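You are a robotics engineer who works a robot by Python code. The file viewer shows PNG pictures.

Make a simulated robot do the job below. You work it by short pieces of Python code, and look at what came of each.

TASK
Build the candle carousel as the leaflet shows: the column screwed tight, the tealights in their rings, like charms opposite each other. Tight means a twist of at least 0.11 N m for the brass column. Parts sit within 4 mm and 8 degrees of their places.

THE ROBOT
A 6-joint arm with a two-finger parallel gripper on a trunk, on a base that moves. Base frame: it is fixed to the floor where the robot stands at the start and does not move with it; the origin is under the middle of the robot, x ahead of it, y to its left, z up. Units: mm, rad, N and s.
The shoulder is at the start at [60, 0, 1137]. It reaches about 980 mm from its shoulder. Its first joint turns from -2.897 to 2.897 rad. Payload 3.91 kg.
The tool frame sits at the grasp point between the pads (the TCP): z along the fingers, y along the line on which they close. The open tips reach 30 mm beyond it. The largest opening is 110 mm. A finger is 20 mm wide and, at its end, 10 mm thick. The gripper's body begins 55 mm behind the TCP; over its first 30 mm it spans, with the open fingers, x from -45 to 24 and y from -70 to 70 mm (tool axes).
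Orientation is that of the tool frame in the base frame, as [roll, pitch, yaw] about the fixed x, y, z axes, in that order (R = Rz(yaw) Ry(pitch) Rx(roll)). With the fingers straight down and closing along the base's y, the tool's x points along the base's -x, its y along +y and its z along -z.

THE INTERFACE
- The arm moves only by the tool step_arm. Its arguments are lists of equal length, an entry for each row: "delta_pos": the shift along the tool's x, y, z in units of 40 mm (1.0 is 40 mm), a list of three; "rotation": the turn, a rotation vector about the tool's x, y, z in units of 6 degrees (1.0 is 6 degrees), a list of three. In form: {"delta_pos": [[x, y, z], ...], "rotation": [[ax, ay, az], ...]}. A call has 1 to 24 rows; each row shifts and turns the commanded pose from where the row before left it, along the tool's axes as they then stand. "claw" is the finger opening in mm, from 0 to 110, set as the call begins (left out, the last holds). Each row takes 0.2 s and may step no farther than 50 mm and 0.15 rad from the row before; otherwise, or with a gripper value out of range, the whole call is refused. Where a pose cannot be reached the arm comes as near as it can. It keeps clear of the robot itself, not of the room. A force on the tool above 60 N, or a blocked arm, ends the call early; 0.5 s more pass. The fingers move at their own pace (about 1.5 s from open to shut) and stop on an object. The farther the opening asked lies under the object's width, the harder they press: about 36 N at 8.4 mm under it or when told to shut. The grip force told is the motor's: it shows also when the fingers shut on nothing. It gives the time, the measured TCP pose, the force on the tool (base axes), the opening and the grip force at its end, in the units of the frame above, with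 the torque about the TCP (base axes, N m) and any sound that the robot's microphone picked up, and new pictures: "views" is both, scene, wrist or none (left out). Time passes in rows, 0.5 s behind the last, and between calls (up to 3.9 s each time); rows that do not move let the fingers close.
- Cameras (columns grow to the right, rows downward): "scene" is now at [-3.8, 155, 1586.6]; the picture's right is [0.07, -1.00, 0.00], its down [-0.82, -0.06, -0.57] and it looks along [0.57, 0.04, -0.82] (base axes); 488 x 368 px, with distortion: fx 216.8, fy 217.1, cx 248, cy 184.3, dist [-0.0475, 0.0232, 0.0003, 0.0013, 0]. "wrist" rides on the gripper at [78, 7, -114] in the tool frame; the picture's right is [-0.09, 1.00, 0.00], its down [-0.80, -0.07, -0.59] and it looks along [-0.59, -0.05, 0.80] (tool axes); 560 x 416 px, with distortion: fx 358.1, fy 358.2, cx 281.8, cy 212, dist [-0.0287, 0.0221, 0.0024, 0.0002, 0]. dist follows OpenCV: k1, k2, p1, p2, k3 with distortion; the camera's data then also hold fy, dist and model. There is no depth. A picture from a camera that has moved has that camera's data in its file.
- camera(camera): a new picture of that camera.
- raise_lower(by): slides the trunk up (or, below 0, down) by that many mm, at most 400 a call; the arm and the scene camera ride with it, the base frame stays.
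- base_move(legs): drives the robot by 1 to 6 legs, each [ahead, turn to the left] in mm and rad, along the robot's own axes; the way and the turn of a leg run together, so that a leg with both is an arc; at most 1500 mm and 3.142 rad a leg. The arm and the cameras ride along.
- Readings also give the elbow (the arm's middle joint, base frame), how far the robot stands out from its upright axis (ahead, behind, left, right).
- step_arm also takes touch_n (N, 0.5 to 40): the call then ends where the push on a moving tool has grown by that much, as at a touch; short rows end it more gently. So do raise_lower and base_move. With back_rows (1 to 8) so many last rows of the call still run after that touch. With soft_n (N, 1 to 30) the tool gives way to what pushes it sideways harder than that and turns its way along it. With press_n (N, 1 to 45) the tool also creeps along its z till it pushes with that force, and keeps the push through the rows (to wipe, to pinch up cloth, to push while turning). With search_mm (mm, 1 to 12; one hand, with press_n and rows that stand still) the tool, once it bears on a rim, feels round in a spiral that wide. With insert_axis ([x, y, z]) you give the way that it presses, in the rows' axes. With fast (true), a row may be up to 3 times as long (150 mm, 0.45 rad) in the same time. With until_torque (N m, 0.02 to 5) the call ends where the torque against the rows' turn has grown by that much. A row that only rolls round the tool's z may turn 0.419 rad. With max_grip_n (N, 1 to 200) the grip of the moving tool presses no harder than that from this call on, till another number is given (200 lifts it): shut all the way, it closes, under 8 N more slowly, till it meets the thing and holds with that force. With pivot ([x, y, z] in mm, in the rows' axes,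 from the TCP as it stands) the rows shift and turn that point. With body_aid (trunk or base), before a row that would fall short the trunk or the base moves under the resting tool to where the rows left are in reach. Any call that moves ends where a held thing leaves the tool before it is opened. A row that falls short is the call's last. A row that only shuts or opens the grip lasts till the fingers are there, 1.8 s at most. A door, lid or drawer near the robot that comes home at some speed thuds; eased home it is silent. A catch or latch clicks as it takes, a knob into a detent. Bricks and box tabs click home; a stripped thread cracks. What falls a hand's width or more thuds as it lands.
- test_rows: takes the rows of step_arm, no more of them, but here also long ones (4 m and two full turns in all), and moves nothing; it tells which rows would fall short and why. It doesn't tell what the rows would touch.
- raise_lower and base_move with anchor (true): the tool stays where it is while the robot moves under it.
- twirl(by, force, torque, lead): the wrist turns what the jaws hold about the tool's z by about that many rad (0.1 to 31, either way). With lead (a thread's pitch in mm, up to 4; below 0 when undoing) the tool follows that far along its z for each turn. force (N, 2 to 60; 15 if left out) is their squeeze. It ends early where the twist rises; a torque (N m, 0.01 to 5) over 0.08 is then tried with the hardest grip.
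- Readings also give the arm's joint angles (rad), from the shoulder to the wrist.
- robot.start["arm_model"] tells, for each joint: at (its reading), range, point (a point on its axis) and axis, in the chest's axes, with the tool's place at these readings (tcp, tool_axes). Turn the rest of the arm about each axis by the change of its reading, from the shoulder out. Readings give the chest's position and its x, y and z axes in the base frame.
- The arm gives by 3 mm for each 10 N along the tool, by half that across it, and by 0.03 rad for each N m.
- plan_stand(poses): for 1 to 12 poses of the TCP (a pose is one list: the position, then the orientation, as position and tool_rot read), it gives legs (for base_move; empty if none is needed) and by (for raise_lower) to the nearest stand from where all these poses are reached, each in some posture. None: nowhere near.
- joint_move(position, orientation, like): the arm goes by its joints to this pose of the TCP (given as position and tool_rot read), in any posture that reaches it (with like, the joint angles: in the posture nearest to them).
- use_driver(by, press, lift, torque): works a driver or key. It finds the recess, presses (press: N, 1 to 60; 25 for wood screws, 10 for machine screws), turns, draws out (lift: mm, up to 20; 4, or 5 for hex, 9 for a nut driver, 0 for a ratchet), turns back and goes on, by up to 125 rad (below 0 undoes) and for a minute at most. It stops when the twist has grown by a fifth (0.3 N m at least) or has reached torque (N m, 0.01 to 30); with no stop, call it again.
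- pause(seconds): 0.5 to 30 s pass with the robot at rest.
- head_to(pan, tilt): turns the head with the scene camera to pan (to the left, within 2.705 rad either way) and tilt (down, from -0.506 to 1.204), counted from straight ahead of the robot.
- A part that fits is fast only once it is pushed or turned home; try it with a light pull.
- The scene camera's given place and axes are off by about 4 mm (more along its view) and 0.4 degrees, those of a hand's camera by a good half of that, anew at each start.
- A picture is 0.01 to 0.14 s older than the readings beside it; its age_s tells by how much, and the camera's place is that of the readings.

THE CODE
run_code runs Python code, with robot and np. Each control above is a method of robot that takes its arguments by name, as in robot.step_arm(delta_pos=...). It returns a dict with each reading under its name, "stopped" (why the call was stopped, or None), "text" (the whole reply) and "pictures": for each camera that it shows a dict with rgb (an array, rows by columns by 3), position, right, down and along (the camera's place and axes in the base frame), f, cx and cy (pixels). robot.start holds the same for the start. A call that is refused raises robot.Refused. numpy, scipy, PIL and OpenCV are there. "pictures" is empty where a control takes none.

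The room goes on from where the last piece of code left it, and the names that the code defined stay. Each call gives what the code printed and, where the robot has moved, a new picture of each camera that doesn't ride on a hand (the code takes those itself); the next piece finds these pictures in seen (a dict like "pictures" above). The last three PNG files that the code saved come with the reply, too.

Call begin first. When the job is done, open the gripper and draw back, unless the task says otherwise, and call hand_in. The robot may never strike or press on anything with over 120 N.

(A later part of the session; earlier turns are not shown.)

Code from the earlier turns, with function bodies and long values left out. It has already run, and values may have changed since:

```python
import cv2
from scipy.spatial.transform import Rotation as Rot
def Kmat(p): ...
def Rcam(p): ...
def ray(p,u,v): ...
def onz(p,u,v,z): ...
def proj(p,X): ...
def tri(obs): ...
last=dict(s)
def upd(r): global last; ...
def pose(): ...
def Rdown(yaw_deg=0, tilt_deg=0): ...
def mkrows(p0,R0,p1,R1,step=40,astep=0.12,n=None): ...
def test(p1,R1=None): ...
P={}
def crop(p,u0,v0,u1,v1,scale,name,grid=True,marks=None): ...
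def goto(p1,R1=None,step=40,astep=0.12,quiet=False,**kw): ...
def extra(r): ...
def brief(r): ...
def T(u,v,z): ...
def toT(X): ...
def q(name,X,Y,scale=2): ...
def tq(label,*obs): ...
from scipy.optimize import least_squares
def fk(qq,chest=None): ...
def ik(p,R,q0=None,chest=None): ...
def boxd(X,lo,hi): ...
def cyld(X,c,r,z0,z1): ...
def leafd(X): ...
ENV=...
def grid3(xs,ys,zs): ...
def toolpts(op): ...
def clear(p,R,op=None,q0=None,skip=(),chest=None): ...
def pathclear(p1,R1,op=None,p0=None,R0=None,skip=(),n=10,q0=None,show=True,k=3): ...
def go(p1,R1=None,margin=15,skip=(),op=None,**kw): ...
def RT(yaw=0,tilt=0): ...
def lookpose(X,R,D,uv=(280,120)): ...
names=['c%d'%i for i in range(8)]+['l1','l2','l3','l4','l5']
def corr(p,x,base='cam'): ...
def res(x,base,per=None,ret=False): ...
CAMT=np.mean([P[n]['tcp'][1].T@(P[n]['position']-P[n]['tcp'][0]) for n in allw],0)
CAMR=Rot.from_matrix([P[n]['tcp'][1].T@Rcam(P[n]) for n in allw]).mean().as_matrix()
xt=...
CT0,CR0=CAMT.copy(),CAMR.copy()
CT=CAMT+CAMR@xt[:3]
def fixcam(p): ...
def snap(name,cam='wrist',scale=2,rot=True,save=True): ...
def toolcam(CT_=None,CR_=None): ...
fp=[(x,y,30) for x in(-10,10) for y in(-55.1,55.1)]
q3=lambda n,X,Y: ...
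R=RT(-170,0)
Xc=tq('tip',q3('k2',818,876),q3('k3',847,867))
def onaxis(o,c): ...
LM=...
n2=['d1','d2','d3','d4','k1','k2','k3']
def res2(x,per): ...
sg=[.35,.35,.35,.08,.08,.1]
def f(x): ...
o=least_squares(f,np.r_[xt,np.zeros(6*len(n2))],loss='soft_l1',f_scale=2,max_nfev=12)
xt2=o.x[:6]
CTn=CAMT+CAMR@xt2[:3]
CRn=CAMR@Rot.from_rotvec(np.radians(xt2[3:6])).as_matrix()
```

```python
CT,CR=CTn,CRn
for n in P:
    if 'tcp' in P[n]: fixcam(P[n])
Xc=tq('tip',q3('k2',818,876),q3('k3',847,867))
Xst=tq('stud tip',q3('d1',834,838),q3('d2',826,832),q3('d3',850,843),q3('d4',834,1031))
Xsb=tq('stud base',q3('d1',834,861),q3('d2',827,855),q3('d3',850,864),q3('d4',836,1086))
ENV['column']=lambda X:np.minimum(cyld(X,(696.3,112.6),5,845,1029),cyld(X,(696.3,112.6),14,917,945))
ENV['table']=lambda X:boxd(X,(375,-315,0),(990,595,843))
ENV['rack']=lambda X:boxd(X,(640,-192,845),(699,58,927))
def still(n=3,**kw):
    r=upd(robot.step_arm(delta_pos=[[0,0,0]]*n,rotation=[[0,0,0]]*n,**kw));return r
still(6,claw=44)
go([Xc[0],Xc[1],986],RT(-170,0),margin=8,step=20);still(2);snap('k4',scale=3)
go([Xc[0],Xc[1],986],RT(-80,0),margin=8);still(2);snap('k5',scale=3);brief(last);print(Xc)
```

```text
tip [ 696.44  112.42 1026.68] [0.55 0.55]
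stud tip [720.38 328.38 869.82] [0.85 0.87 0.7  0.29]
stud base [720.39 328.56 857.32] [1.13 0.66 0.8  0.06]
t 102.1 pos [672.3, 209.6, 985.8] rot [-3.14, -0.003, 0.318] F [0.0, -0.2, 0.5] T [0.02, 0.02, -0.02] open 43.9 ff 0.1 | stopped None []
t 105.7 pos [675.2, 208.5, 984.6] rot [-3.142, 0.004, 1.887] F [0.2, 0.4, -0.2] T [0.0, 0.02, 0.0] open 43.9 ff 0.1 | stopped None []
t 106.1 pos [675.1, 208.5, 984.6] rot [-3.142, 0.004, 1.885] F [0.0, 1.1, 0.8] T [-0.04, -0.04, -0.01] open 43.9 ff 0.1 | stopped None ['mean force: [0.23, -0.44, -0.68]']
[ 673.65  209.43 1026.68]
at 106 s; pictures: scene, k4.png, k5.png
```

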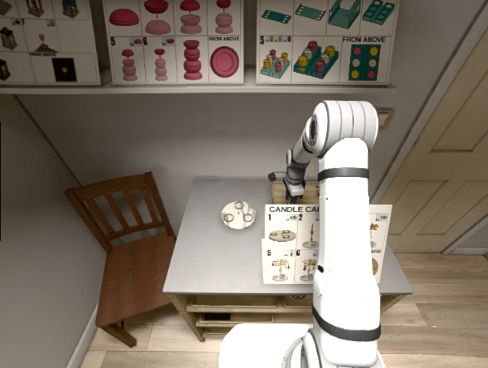

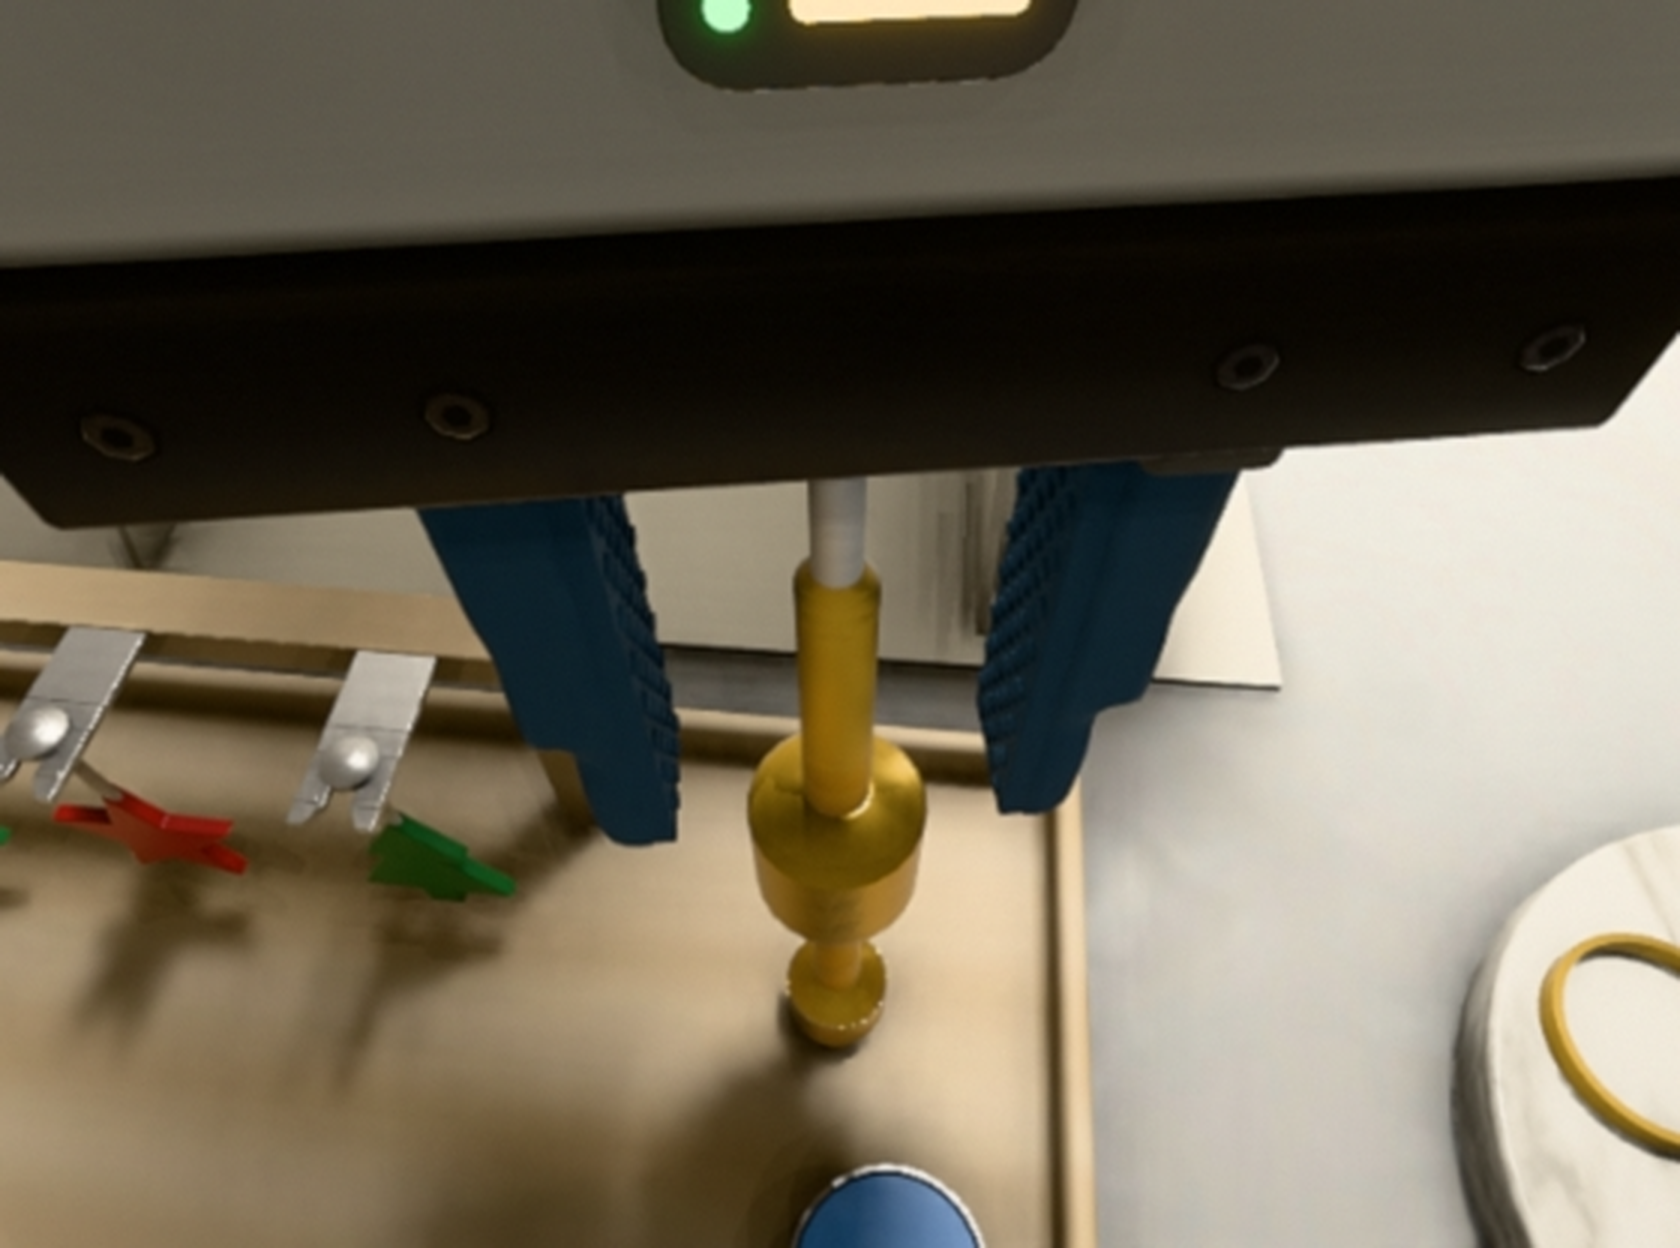

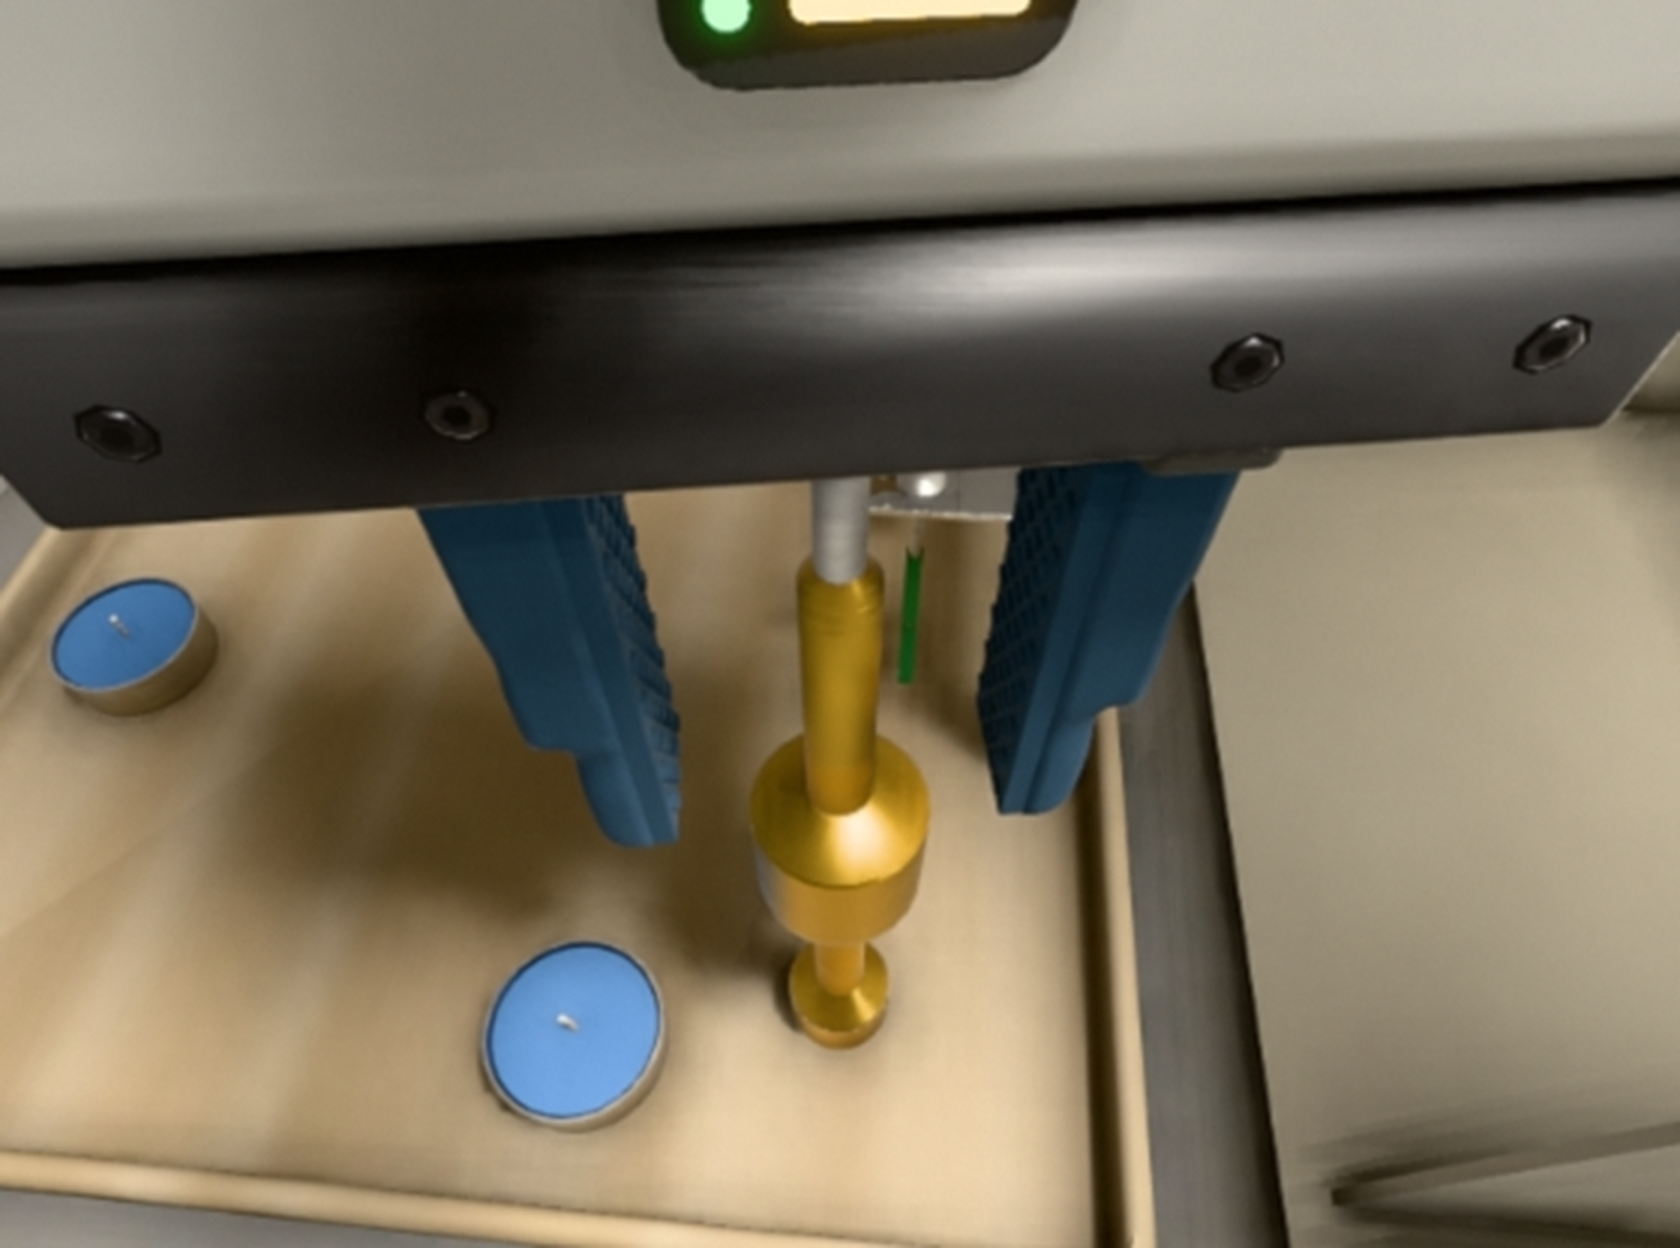

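```python
def dproj(p,X,scale=3):
    uv=np.atleast_2d(proj(p,X));return np.c_[(559.5-uv[:,0])*scale-.5,(415.5-uv[:,1])*scale-.5]
print(dproj(toolcam(),[(0,0,z) for z in(-30,-15,0,20,44,135)]))
for n,xs in [('k4',[(837,530),(837,600),(837,750),(837,810),(836,987)]),('k5',[(840,530),(841,600),(840,750),(840,810),(838,987)])]:
    print(n,[np.round(onaxis(q3(n,*x),Xc),1) for x in xs],P[n]['tcp'][0], P[n]['raw']['position']-P[n]['tcp'][1]@CT0)
pp,RR,_=fk(last['joint angles']);print(pp)
```

```text
[[832.5  486.52]
 [832.73 577.36]
 [832.91 651.77]
 [833.1  732.22]
 [833.28 808.39]
 [833.7  985.95]]
k4 [array([1010.9,   -0.9]), array([998.6,  -0.9]), array([963.2,  -1.1]), array([943.9,  -1.1]), array([853.3,  -1.2])] [672.3 209.6 986.1] [672.43 210.05 985.01]
k5 [array([1009.1,    0.4]), array([996.9,   0.2]), array([961.9,   0.3]), array([942.9,   0.2]), array([854.5,   0.3])] [675.1 208.5 984.6] [674.43 208.58 985.04]
[674.54 208.74 983.63]
at 106 s; pictures: none, as the robot has not moved
```

```python
def mv(d,n=1,rot=(0,0,0),quiet=False,**kw):
    # relative move in tool axes (mm, deg)
    r=upd(robot.step_arm(delta_pos=[(np.array(d,float)/40/n).tolist()]*n,rotation=[(np.array(rot,float)/6/n).tolist()]*n,**kw))
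    if not quiet or r['stopped']: brief(r)
    return r
def mvb(d,n=1,**kw):
    return mv(pose()[1].T@np.array(d,float),n,**kw)
mv((0.5,-0.7,1.0))
r=upd(robot.pause(seconds=2));brief(r)
still(5,claw=18);brief(last)
still(8,claw=0);brief(last);gp=pose()
snap('k6',scale=2)
mv((0,0,-25),5)
r=upd(robot.pause(seconds=2));brief(r)
snap('k7',scale=2)
```

```text
t 106.6 pos [674.2, 210.0, 984.2] rot [-3.142, 0.004, 1.885] F [-0.1, 0.3, 0.0] T [0.0, -0.01, 0.01] open 43.9 ff 0.1 | stopped None []
t 108.6 pos [674.4, 209.9, 984.2] rot [-3.142, 0.004, 1.885] F [-0.2, -0.2, 0.8] T [0.0, 0.01, 0.01] open 43.9 ff 0.0 | stopped None ['mean force: [-0.21, 0.16, 0.08]']
t 110.1 pos [673.1, 208.8, 984.1] rot [-3.142, 0.004, 1.885] F [-0.6, 1.0, 0.4] T [0.01, 0.03, 0.0] open 17.7 ff 0.0 | stopped None ['mean force: [-0.03, 0.07, -0.06]']
t 112.3 pos [673.3, 208.8, 983.8] rot [-3.142, 0.004, 1.885] F [0.0, -0.9, 0.7] T [0.04, -0.02, 0.02] open 9.7 ff 36.0 | stopped None ['mean force: [0.35, -0.14, 0.18]']
t 113.8 pos [672.9, 208.9, 1007.5] rot [-3.142, 0.004, 1.885] F [-0.4, -0.1, -1.2] T [0.0, 0.03, -0.02] open 9.7 ff 35.1 | stopped None []
t 115.8 pos [673.2, 208.6, 1007.7] rot [-3.142, 0.004, 1.885] F [0.2, 0.0, -0.9] T [0.0, -0.01, 0.01] open 9.7 ff 35.8 | stopped None ['mean force: [-0.2, 0.01, -1.24]']
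at 116 s; pictures: scene, k6.png, k7.png
```

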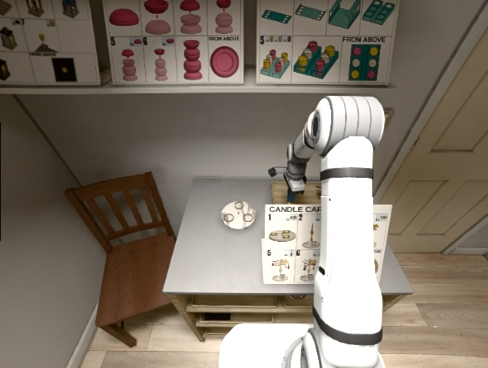

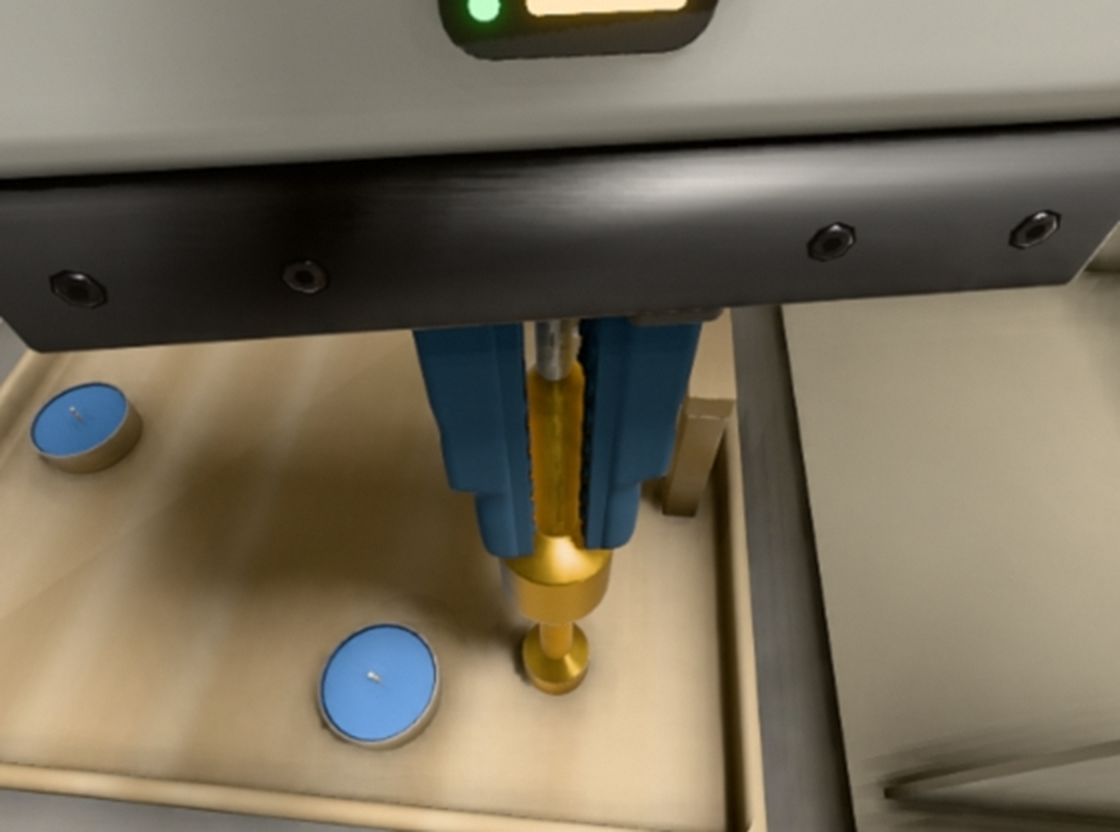

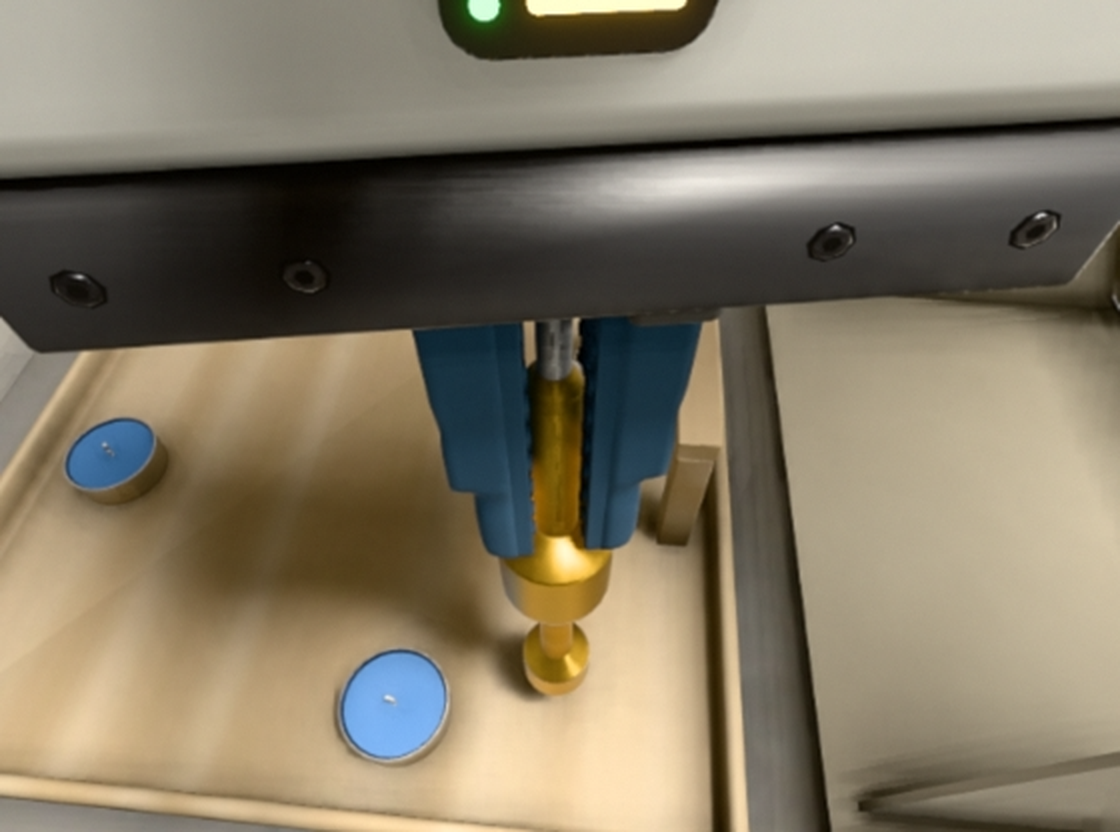

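```python
EST={'p':np.array(last['position'],float),'R':Rot.from_euler('xyz',last['tool_rot']).as_matrix(),'vp':0.2,'vr':0.0015**2}
def meas(r): return np.array(r['position'],float),Rot.from_euler('xyz',r['tool_rot']).as_matrix()
def upd(r,pred=None,dist=0,ang=0):
    global last
    if 'position' not in r: return r
    pm,Rm=meas(r)
    if pred is None and np.linalg.norm(pm-np.array(last['position']))<0.6: last=r; return r
    last=r
    if pred is None or np.linalg.norm(pred[0]-pm)>2.6 or Rot.from_matrix(pred[1].T@Rm).magnitude()>0.012:
        EST.update(p=pm,R=Rm,vp=0.3,vr=0.002**2); return r
    vp=EST['vp']+0.02+(0.003*dist)**2+(0.5*ang)**2; k=vp/(vp+0.3)
    vr=EST['vr']+0.0004**2+(1e-5*dist)**2+(0.003*ang)**2; kr=vr/(vr+0.002**2)
    EST.update(p=pred[0]+k*(pm-pred[0]),R=pred[1]@Rot.from_rotvec(kr*Rot.from_matrix(pred[1].T@Rm).as_rotvec()).as_matrix(),vp=vp*(1-k),vr=vr*(1-kr))
    return r
def pose(): return EST['p'].copy(),EST['R'].copy()
def arm(dp,ro,**kw):
    p,R=pose();dist=ang=0
    for a,b in zip(dp,ro):
        a=np.array(a)*40;b=np.array(b)*np.radians(6);p=p+R@a;R=R@Rot.from_rotvec(b).as_matrix();dist+=np.linalg.norm(a);ang+=np.linalg.norm(b)
    r=robot.step_arm(delta_pos=dp,rotation=ro,**kw)
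    ok=not r['stopped'] and 'out of reach' not in r['text'] and not any(k in kw for k in('press_n','soft_n','pivot'))
    if ok: upd(r,(p,R),dist,ang)
    else: upd(r,(np.full(3,1e6),R))
    return r
def goto(p1,R1=None,step=40,astep=0.12,quiet=False,**kw):
    p0,R0=pose(); p1=np.array(p1,float)
    if R1 is None:R1=R0
    dp,ro=mkrows(p0,R0,p1,R1,step,astep)
    for i in range(0,len(dp),24):
        r=arm(dp[i:i+24],ro[i:i+24],**kw);ex=extra(r)
        if r['stopped'] or 'out of reach' in r['text']: break
    if not quiet or r['stopped'] or ex: brief(r)
    if 'out of reach' in r['text']: raise RuntimeError('fell short')
    return r
def mv(d,n=1,rot=(0,0,0),quiet=False,**kw):
    r=arm([(np.array(d,float)/40/n).tolist()]*n,[(np.array(rot,float)/6/n).tolist()]*n,**kw)
    if not quiet or r['stopped']: brief(r)
    return r
def still(n=3,**kw): return arm([[0,0,0]]*n,[[0,0,0]]*n,**kw)
def brief(r):
    print('t',r.get('t'),'T',toT(r['position']),'est',toT(EST['p']),'rot',r.get('tool_rot'),'F',r.get('force'),'Tq',r.get('torque'),'open',r.get('opening'),'ff',r.get('finger_force'),'| stopped',r.get('stopped'),extra(r))
def allrays(p,uv):
    x=cv2.undistortPoints(np.array(uv,float).reshape(-1,1,2),Kmat(p),np.array(p['dist'],float))[:,0]
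    return np.c_[x,np.ones(len(x))]@Rcam(p).T
def backz(p,uv,z):
    d=allrays(p,uv);return p['position']+d*((z-p['position'][2])/d[:,2])[:,None]
def yellow(p):
    f=p['rgb'].astype(float);return (np.minimum(f[...,0],f[...,1]*1.15)-f[...,2])/(f[...,0]+15)
def fitring(p,c,z=858.6,r0=21):
    m=np.argwhere(yellow(p)>0.42)[:,::-1];X=backz(p,m,z)[:,:2];c=np.array(c[:2],float)
    for tol in(6,4,3.5):
        k=abs(np.linalg.norm(X-c,axis=1)-r0)<tol;Y=X[k]
        o=least_squares(lambda x:np.linalg.norm(Y-x[:2],axis=1)-x[2],np.r_[c,r0]);c=o.x[:2]
    return np.r_[c,z],o.x[2],k.sum()
RG=[T(771.2,328.5,0),T(695.1,372.4,0),T(695,284.5,0)]
for n in('d1','d2','d3','d4'):
    f=[fitring(P[n],c) for c in RG];print(n,[(toT(a)[:2],round(b,1)) for a,b,_ in f],toT(np.mean([a for a,_,_ in f],0)))
del ENV['column']
p,R=pose();go([p[0],p[1],1070],RT(-80,0),step=20)
go([Xst[0],Xst[1],1070],RT(-80,0),step=25);still(2);snap('s1',scale=3)
f=[fitring(P['s1'],c) for c in RG];print([(toT(a)[:2],round(b,1),k) for a,b,k in f],toT(np.mean([a for a,_,_ in f],0)))
```

```text
d1 [(array([771.02, 327.95]), np.float64(20.8)), (array([695.05, 371.73]), np.float64(20.9)), (array([694.96, 283.98]), np.float64(20.9))] [720.34 327.89 858.6 ]
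d2 [(array([771.64, 327.77]), np.float64(20.7)), (array([696.52, 371.72]), np.float64(20.8)), (array([695.93, 284.18]), np.float64(20.8))] [721.36 327.89 858.6 ]
d3 [(array([770.78, 330.41]), np.float64(20.8)), (array([695.39, 373.67]), np.float64(20.8)), (array([695.78, 286.53]), np.float64(20.8))] [720.65 330.2  858.6 ]
d4 [(array([771.77, 327.19]), np.float64(21.0)), (array([695.58, 370.55]), np.float64(20.9)), (array([695.54, 282.95]), np.float64(21.0))] [720.97 326.9  858.6 ]
t 117.0 T [ 698.    112.37 1070.7 ] est [ 696.85  111.99 1070.32] rot [-3.142, 0.004, 1.885] F [0.0, -0.5, -1.6] Tq [-0.01, -0.03, 0.0] open 9.7 ff 35.8 | stopped None []
t 119.2 T [ 718.63  327.61 1071.5 ] est [ 719.22  327.87 1070.99] rot [3.142, 0.0, 1.894] F [0.1, -0.3, -1.1] Tq [0.04, 0.0, -0.02] open 9.7 ff 36.1 | stopped None []
[(array([770.56, 328.05]), np.float64(20.7), np.int64(531)), (array([695.1, 372.4]), np.float64(21.0), np.int64(0)), (array([695.69, 284.22]), np.float64(21.3), np.int64(454))] [720.45 328.22 858.6 ]
at 120 s; pictures: scene, s1.png
```

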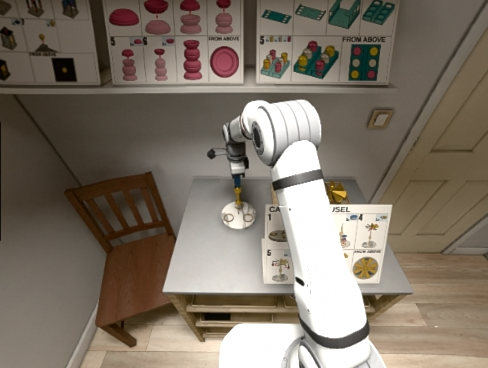

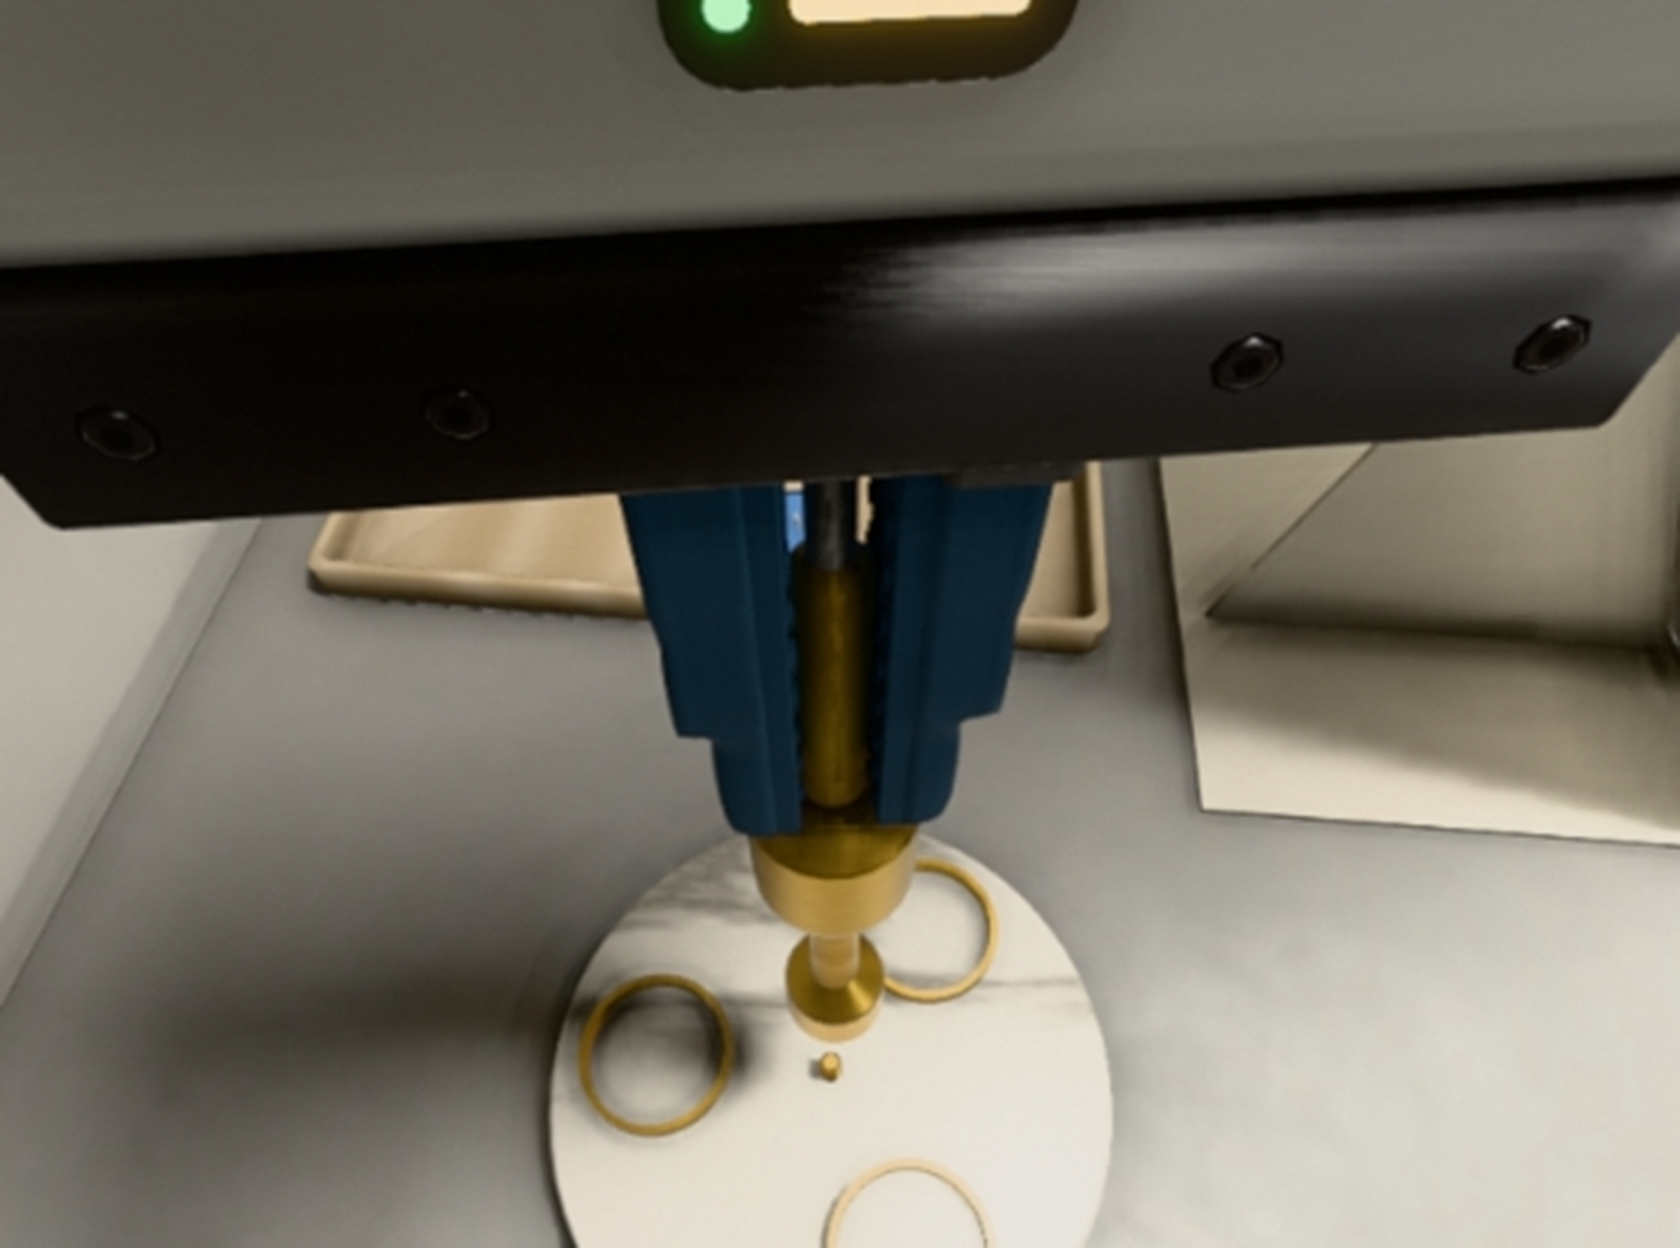

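```python
C=T(720.6,328.2,0)
goto([C[0],C[1],1020],RT(-80,0),step=12);still(2)
goto([C[0],C[1],1016],RT(-80,0),step=12);still(2);snap('s2',scale=3,save=False)
f=[fitring(P['s2'],c) for c in RG];print([(toT(a)[:2],round(b,1),k) for a,b,k in f],toT(np.mean([a for a,_,_ in f],0)))
mv((0,0,20),20,touch_n=3)
still(3);brief(last);snap('s3',scale=3)
```

```text
t 121.3 T [ 722.7   327.84 1019.6 ] est [ 721.36  328.07 1019.86] rot [3.141, -0.002, 1.887] F [-0.4, 0.8, -0.9] Tq [-0.02, -0.05, -0.01] open 9.7 ff 36.1 | stopped None []
t 122.3 T [ 719.52  328.9  1016.9 ] est [ 720.31  328.39 1016.24] rot [3.141, -0.002, 1.887] F [-0.7, 0.5, -1.0] Tq [-0.01, 0.04, 0.01] open 9.7 ff 35.9 | stopped None []
[(array([771.1 , 328.68]), np.float64(20.6), np.int64(903)), (array([695.1, 372.4]), np.float64(21.0), np.int64(0)), (array([695.75, 284.37]), np.float64(21.3), np.int64(596))] [720.65 328.48 858.6 ]
t 126.6 T [ 719.28  328.63 1000.9 ] est [ 719.28  328.63 1000.9 ] rot [-3.141, 0.0, 1.886] F [0.6, 1.5, 0.1] Tq [-0.07, 0.06, 0.03] open 9.7 ff 36.6 | stopped stopped in row 17: the force on the tool changed by as much as was asked; the commanded pose now lies on the row's line, as far along as the tool got ["stopped in row 17: the force on the tool changed by as much as was asked; the commanded pose now lies on the row's line, as far along as the tool got"]
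t 127.3 T [ 719.28  328.63 1000.9 ] est [ 719.28  328.63 1000.9 ] rot [-3.141, 0.0, 1.886] F [1.3, 1.2, -0.1] Tq [-0.06, -0.01, 0.0] open 9.7 ff 36.4 | stopped None ['mean force: [-0.07, 0.98, -0.21]']
at 127 s; pictures: scene, s3.png
```

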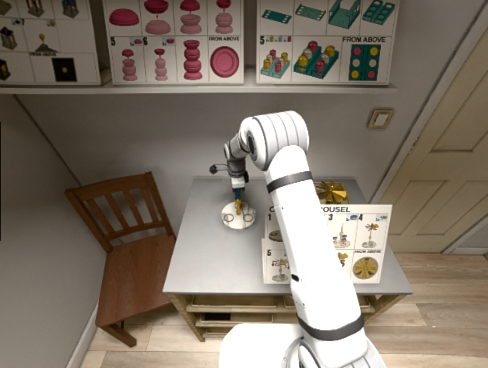

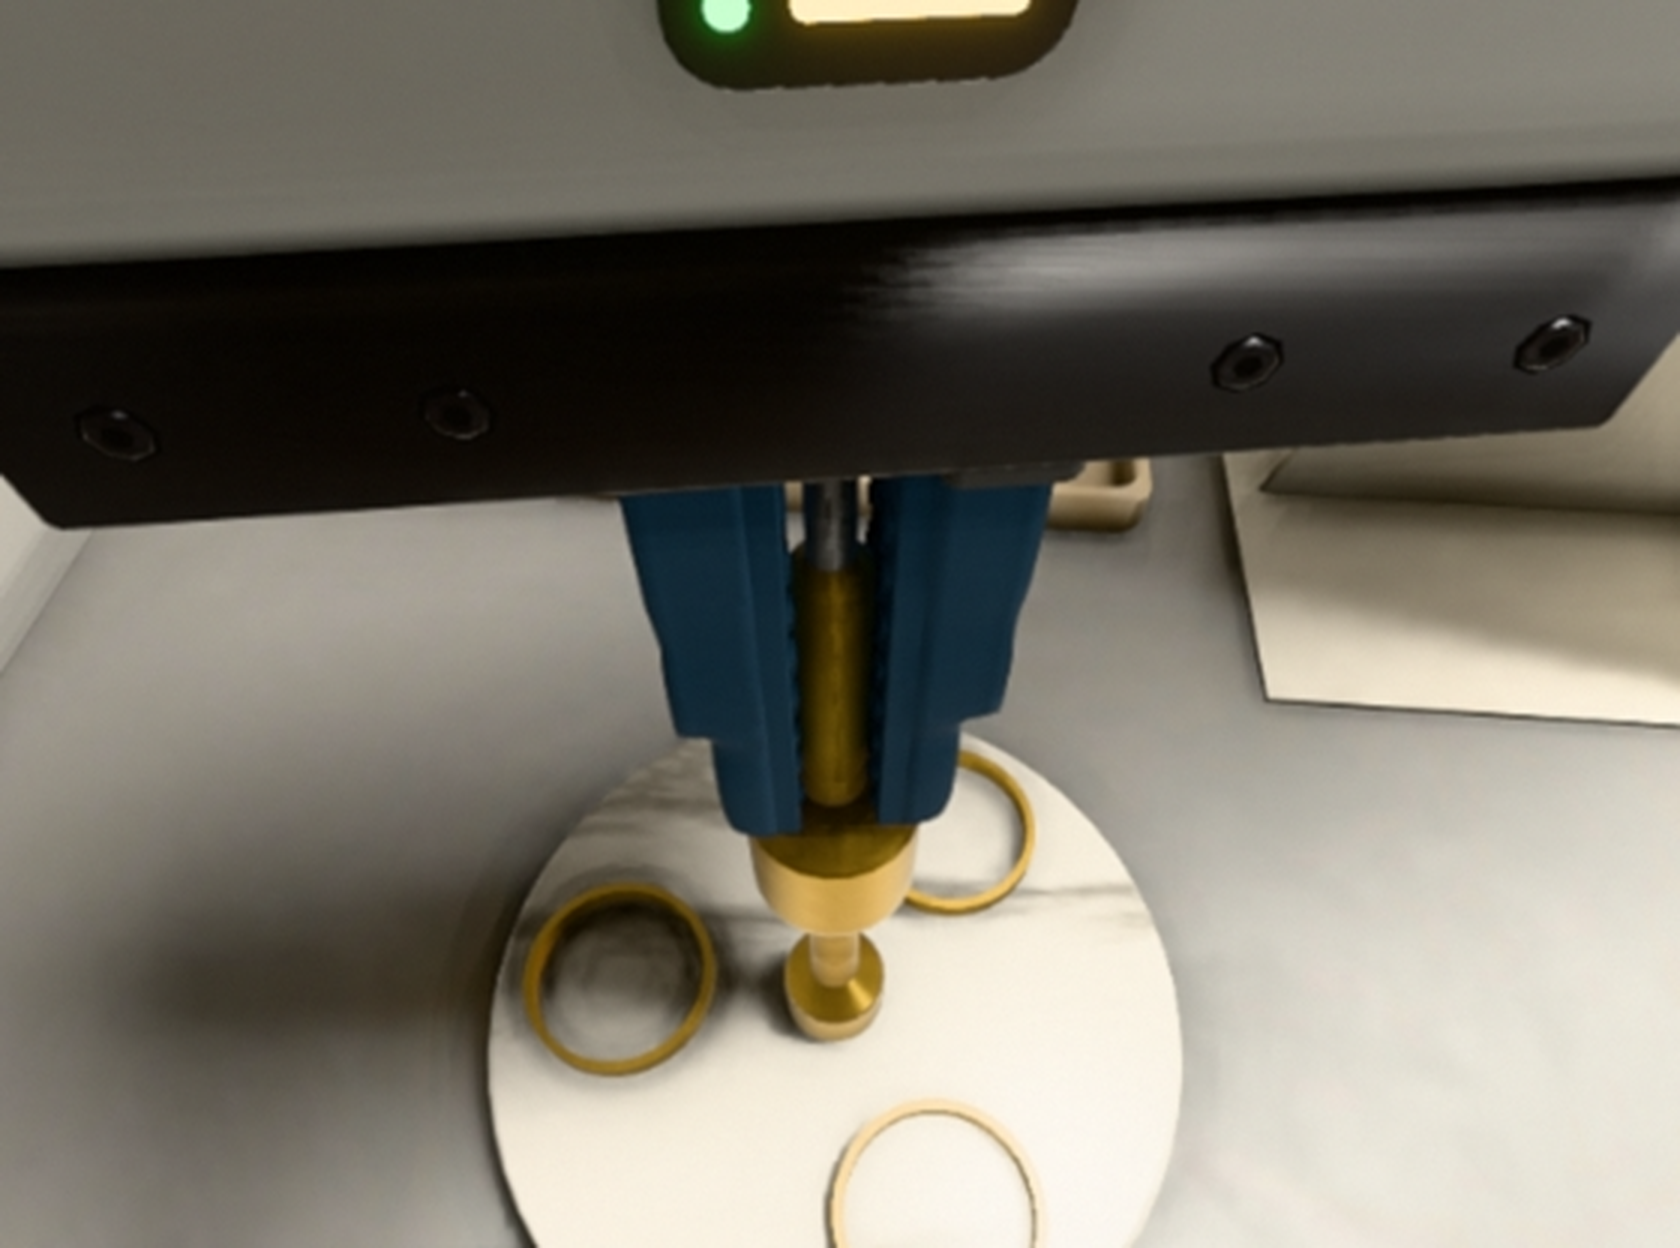

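```python
print(last['joint angles'])
j7=last['joint angles'][6]
a=np.degrees(-2.6-j7)
r=mv((0,0,0),20,rot=(0,0,a),until_torque=0.15);print(last['joint angles'])
r=mv((0,0,0),4,press_n=3)
snap('s4',scale=2)
```

```text
[-0.326, 0.815, 0.0, 1.478, -0.002, 0.848, 1.728]
t 128.5 T [ 719.32  328.22 1000.9 ] est [ 719.32  328.22 1000.9 ] rot [-3.14, 0.001, 2.309] F [2.3, -0.3, -2.1] Tq [0.03, -0.04, 0.03] open 9.4 ff 35.7 | stopped stopped in row 3: the torque grew by the amount asked; the commanded pose is now the measured one ['stopped in row 3: the torque grew by the amount asked; the commanded pose is now the measured one']
[-0.326, 0.813, 0.0, 1.48, -0.002, 0.846, 1.302]
t 129.4 T [ 719.22  328.24 1000.9 ] est [ 719.22  328.24 1000.9 ] rot [-3.14, 0.001, 2.309] F [1.3, -0.6, 2.6] Tq [-0.05, -0.03, -0.01] open 9.4 ff 36.2 | stopped None ['mean force: [1.3, 0.37, 1.87]']
at 129 s; pictures: scene, s4.png
```

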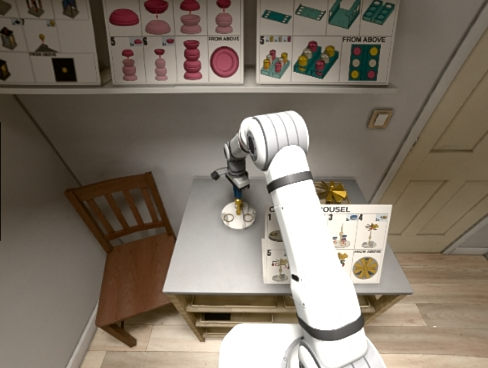

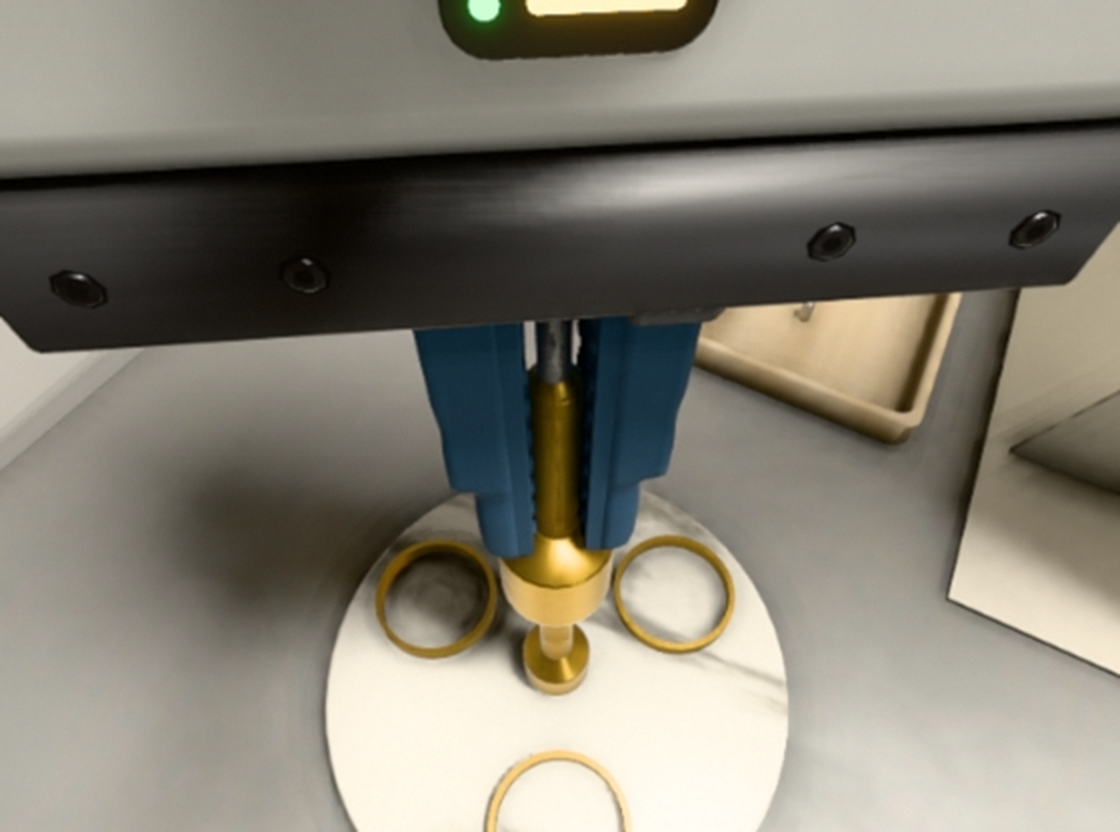

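```python
def rings(n):
    f=[fitring(P[n],c) for c in RG];print(n,[(toT(a)[:2],round(float(b),1),int(k)) for a,b,k in f]);return f
rings('s3');rings('s4')
r=mv((0,0,0),20,rot=(0,0,90),until_torque=0.1,press_n=3);print(last['joint angles'])
snap('s5',scale=2);rings('s5');
```

```text
s3 [(array([769.85, 328.38]), 20.6, 1107), (array([695.1, 372.4]), 21.0, 0), (array([695.2 , 283.79]), 21.6, 652)]
s4 [(array([769.46, 328.06]), 20.7, 1022), (array([693.23, 371.74]), 21.7, 51), (array([693.96, 284.01]), 20.9, 706)]
t 133.9 T [ 719.32  328.22 1000.7 ] est [ 719.32  328.22 1000.7 ] rot [-3.141, 0.001, 0.737] F [-0.8, -0.1, 0.5] Tq [-0.02, -0.02, 0.03] open 9.4 ff 36.8 | stopped None []
[-0.326, 0.817, 0.0, 1.477, 0.0, 0.85, 2.873]
s5 [(array([769.56, 328.09]), 20.5, 857), (array([694.76, 372.09]), 20.4, 60), (array([693.26, 285.2 ]), 21.5, 669)]
at 134 s; pictures: scene, s5.png
```

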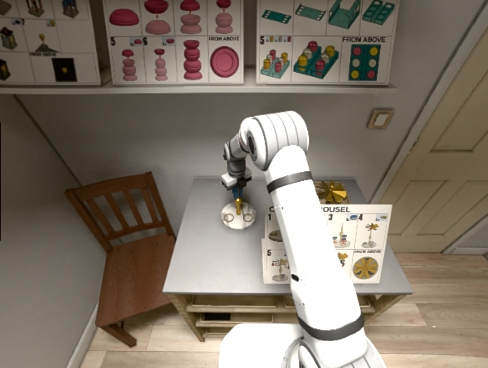

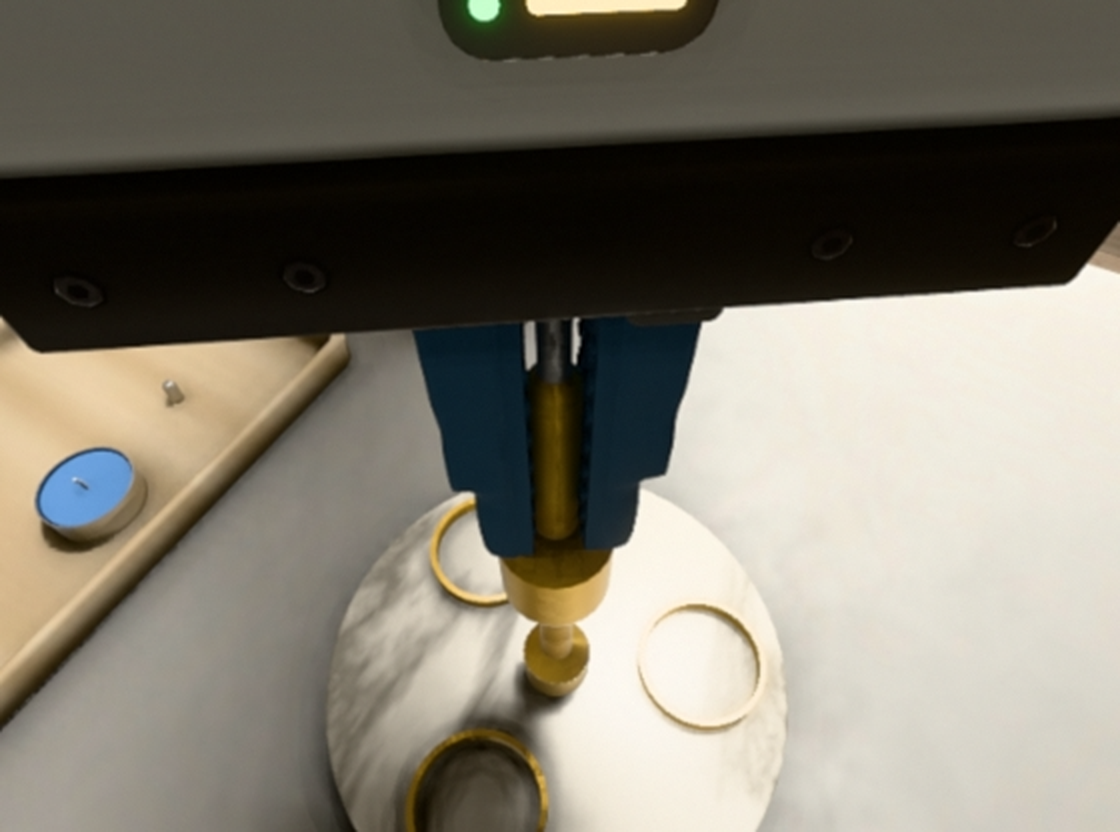

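```python
r=upd(robot.pause(seconds=1.5));brief(r)
mv((0,0,-1.0),3);r=upd(robot.pause(seconds=1.5));brief(r)
mv((0,0,1.0),3);r=upd(robot.pause(seconds=1.5));brief(r)
```

```text
t 135.4 T [ 719.32  328.22 1000.7 ] est [ 719.32  328.22 1000.7 ] rot [-3.141, 0.001, 0.737] F [-1.0, -0.9, 1.3] Tq [-0.03, 0.0, 0.01] open 9.4 ff 35.9 | stopped None ['mean force: [-0.62, -0.1, 0.6]']
t 136.0 T [ 719.32  328.22 1000.7 ] est [ 719.32  328.22 1001.18] rot [-3.141, 0.001, 0.737] F [-0.2, 0.0, 0.8] Tq [0.03, -0.04, -0.04] open 9.4 ff 36.1 | stopped None []
t 137.5 T [ 719.32  328.22 1000.7 ] est [ 719.32  328.22 1001.18] rot [-3.141, 0.001, 0.737] F [-1.2, -1.2, 1.1] Tq [0.0, -0.01, -0.03] open 9.4 ff 36.0 | stopped None ['mean force: [-0.92, -0.3, 0.77]']
t 138.3 T [ 719.12  328.25 1000.7 ] est [ 719.25  328.23 1000.37] rot [-3.141, -0.001, 0.737] F [1.6, -0.2, 3.2] Tq [-0.07, -0.01, -0.01] open 9.4 ff 36.2 | stopped None []
t 139.8 T [ 719.12  328.25 1000.7 ] est [ 719.25  328.23 1000.37] rot [-3.141, -0.001, 0.737] F [2.0, -0.2, 2.4] Tq [-0.02, -0.01, -0.02] open 9.4 ff 35.7 | stopped None ['mean force: [1.39, 0.21, 2.6]']
at 140 s; pictures: scene
```

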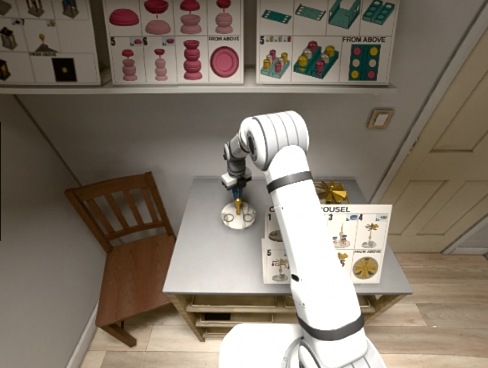

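```python
mv((0,0,-2.5),5);r=upd(robot.pause(seconds=1.5));brief(r)
```

```text
t 140.9 T [ 719.24  328.33 1000.7 ] est [ 719.25  328.26 1002.21] rot [-3.141, 0.001, 0.737] F [0.3, -0.9, -3.4] Tq [0.03, -0.08, 0.02] open 9.4 ff 36.2 | stopped None []
t 142.4 T [ 719.34  328.32 1000.7 ] est [ 719.25  328.26 1002.21] rot [-3.141, 0.001, 0.737] F [-0.9, -0.1, -5.3] Tq [0.02, 0.01, 0.01] open 9.4 ff 35.8 | stopped None ['mean force: [-0.71, -0.54, -4.52]']
at 142 s; pictures: scene
```

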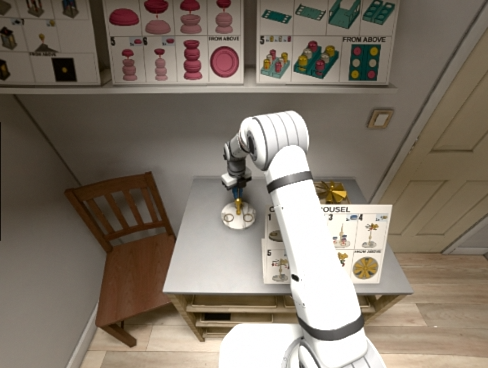

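```python
mv((0,0,1.5),3)
def stroke(lim=0.08,deg=300,n=24):
    still(4,claw=22)
    a=np.degrees(-2.6-last['joint angles'][6])
    mv((0,0,0),int(abs(a)/18)+1,rot=(0,0,a),quiet=True)
    p,R=pose();goto([C[0]-0.5,C[1],p[2]],quiet=True)
    still(6,claw=0);brief(last)
    r=mv((0,0,0),n,rot=(0,0,deg),until_torque=lim,press_n=2);print(last['joint angles'])
    return r
stroke();snap('s6',scale=2);rings('s6');
```

```text
t 143.1 T [ 719.34  328.32 1000.7 ] est [ 719.27  328.28 1000.71] rot [-3.141, 0.001, 0.737] F [-1.9, -1.5, -2.5] Tq [0.0, 0.01, -0.02] open 9.4 ff 36.2 | stopped None []
t 150.5 T [720.21 328.8  999.7 ] est [ 719.99  328.24 1000.52] rot [-3.141, -0.002, -0.071] F [0.9, 3.0, -0.5] Tq [0.02, -0.03, -0.03] open 9.4 ff 36.0 | stopped None ['mean force: [-0.01, 2.09, 0.21]']
t 155.8 T [720.96 327.68 999.7 ] est [720.96 327.68 999.7 ] rot [-3.14, -0.004, 0.977] F [-0.7, 2.8, 2.9] Tq [-0.02, 0.03, 0.01] open 9.4 ff 35.9 | stopped None []
[-0.325, 0.819, 0.0, 1.478, 0.003, 0.843, 2.628]
s6 [(array([770.93, 326.64]), 20.5, 1107), (array([695.01, 371.74]), 19.0, 32), (array([694.69, 284.72]), 21.1, 823)]
at 156 s; pictures: scene, s6.png
```

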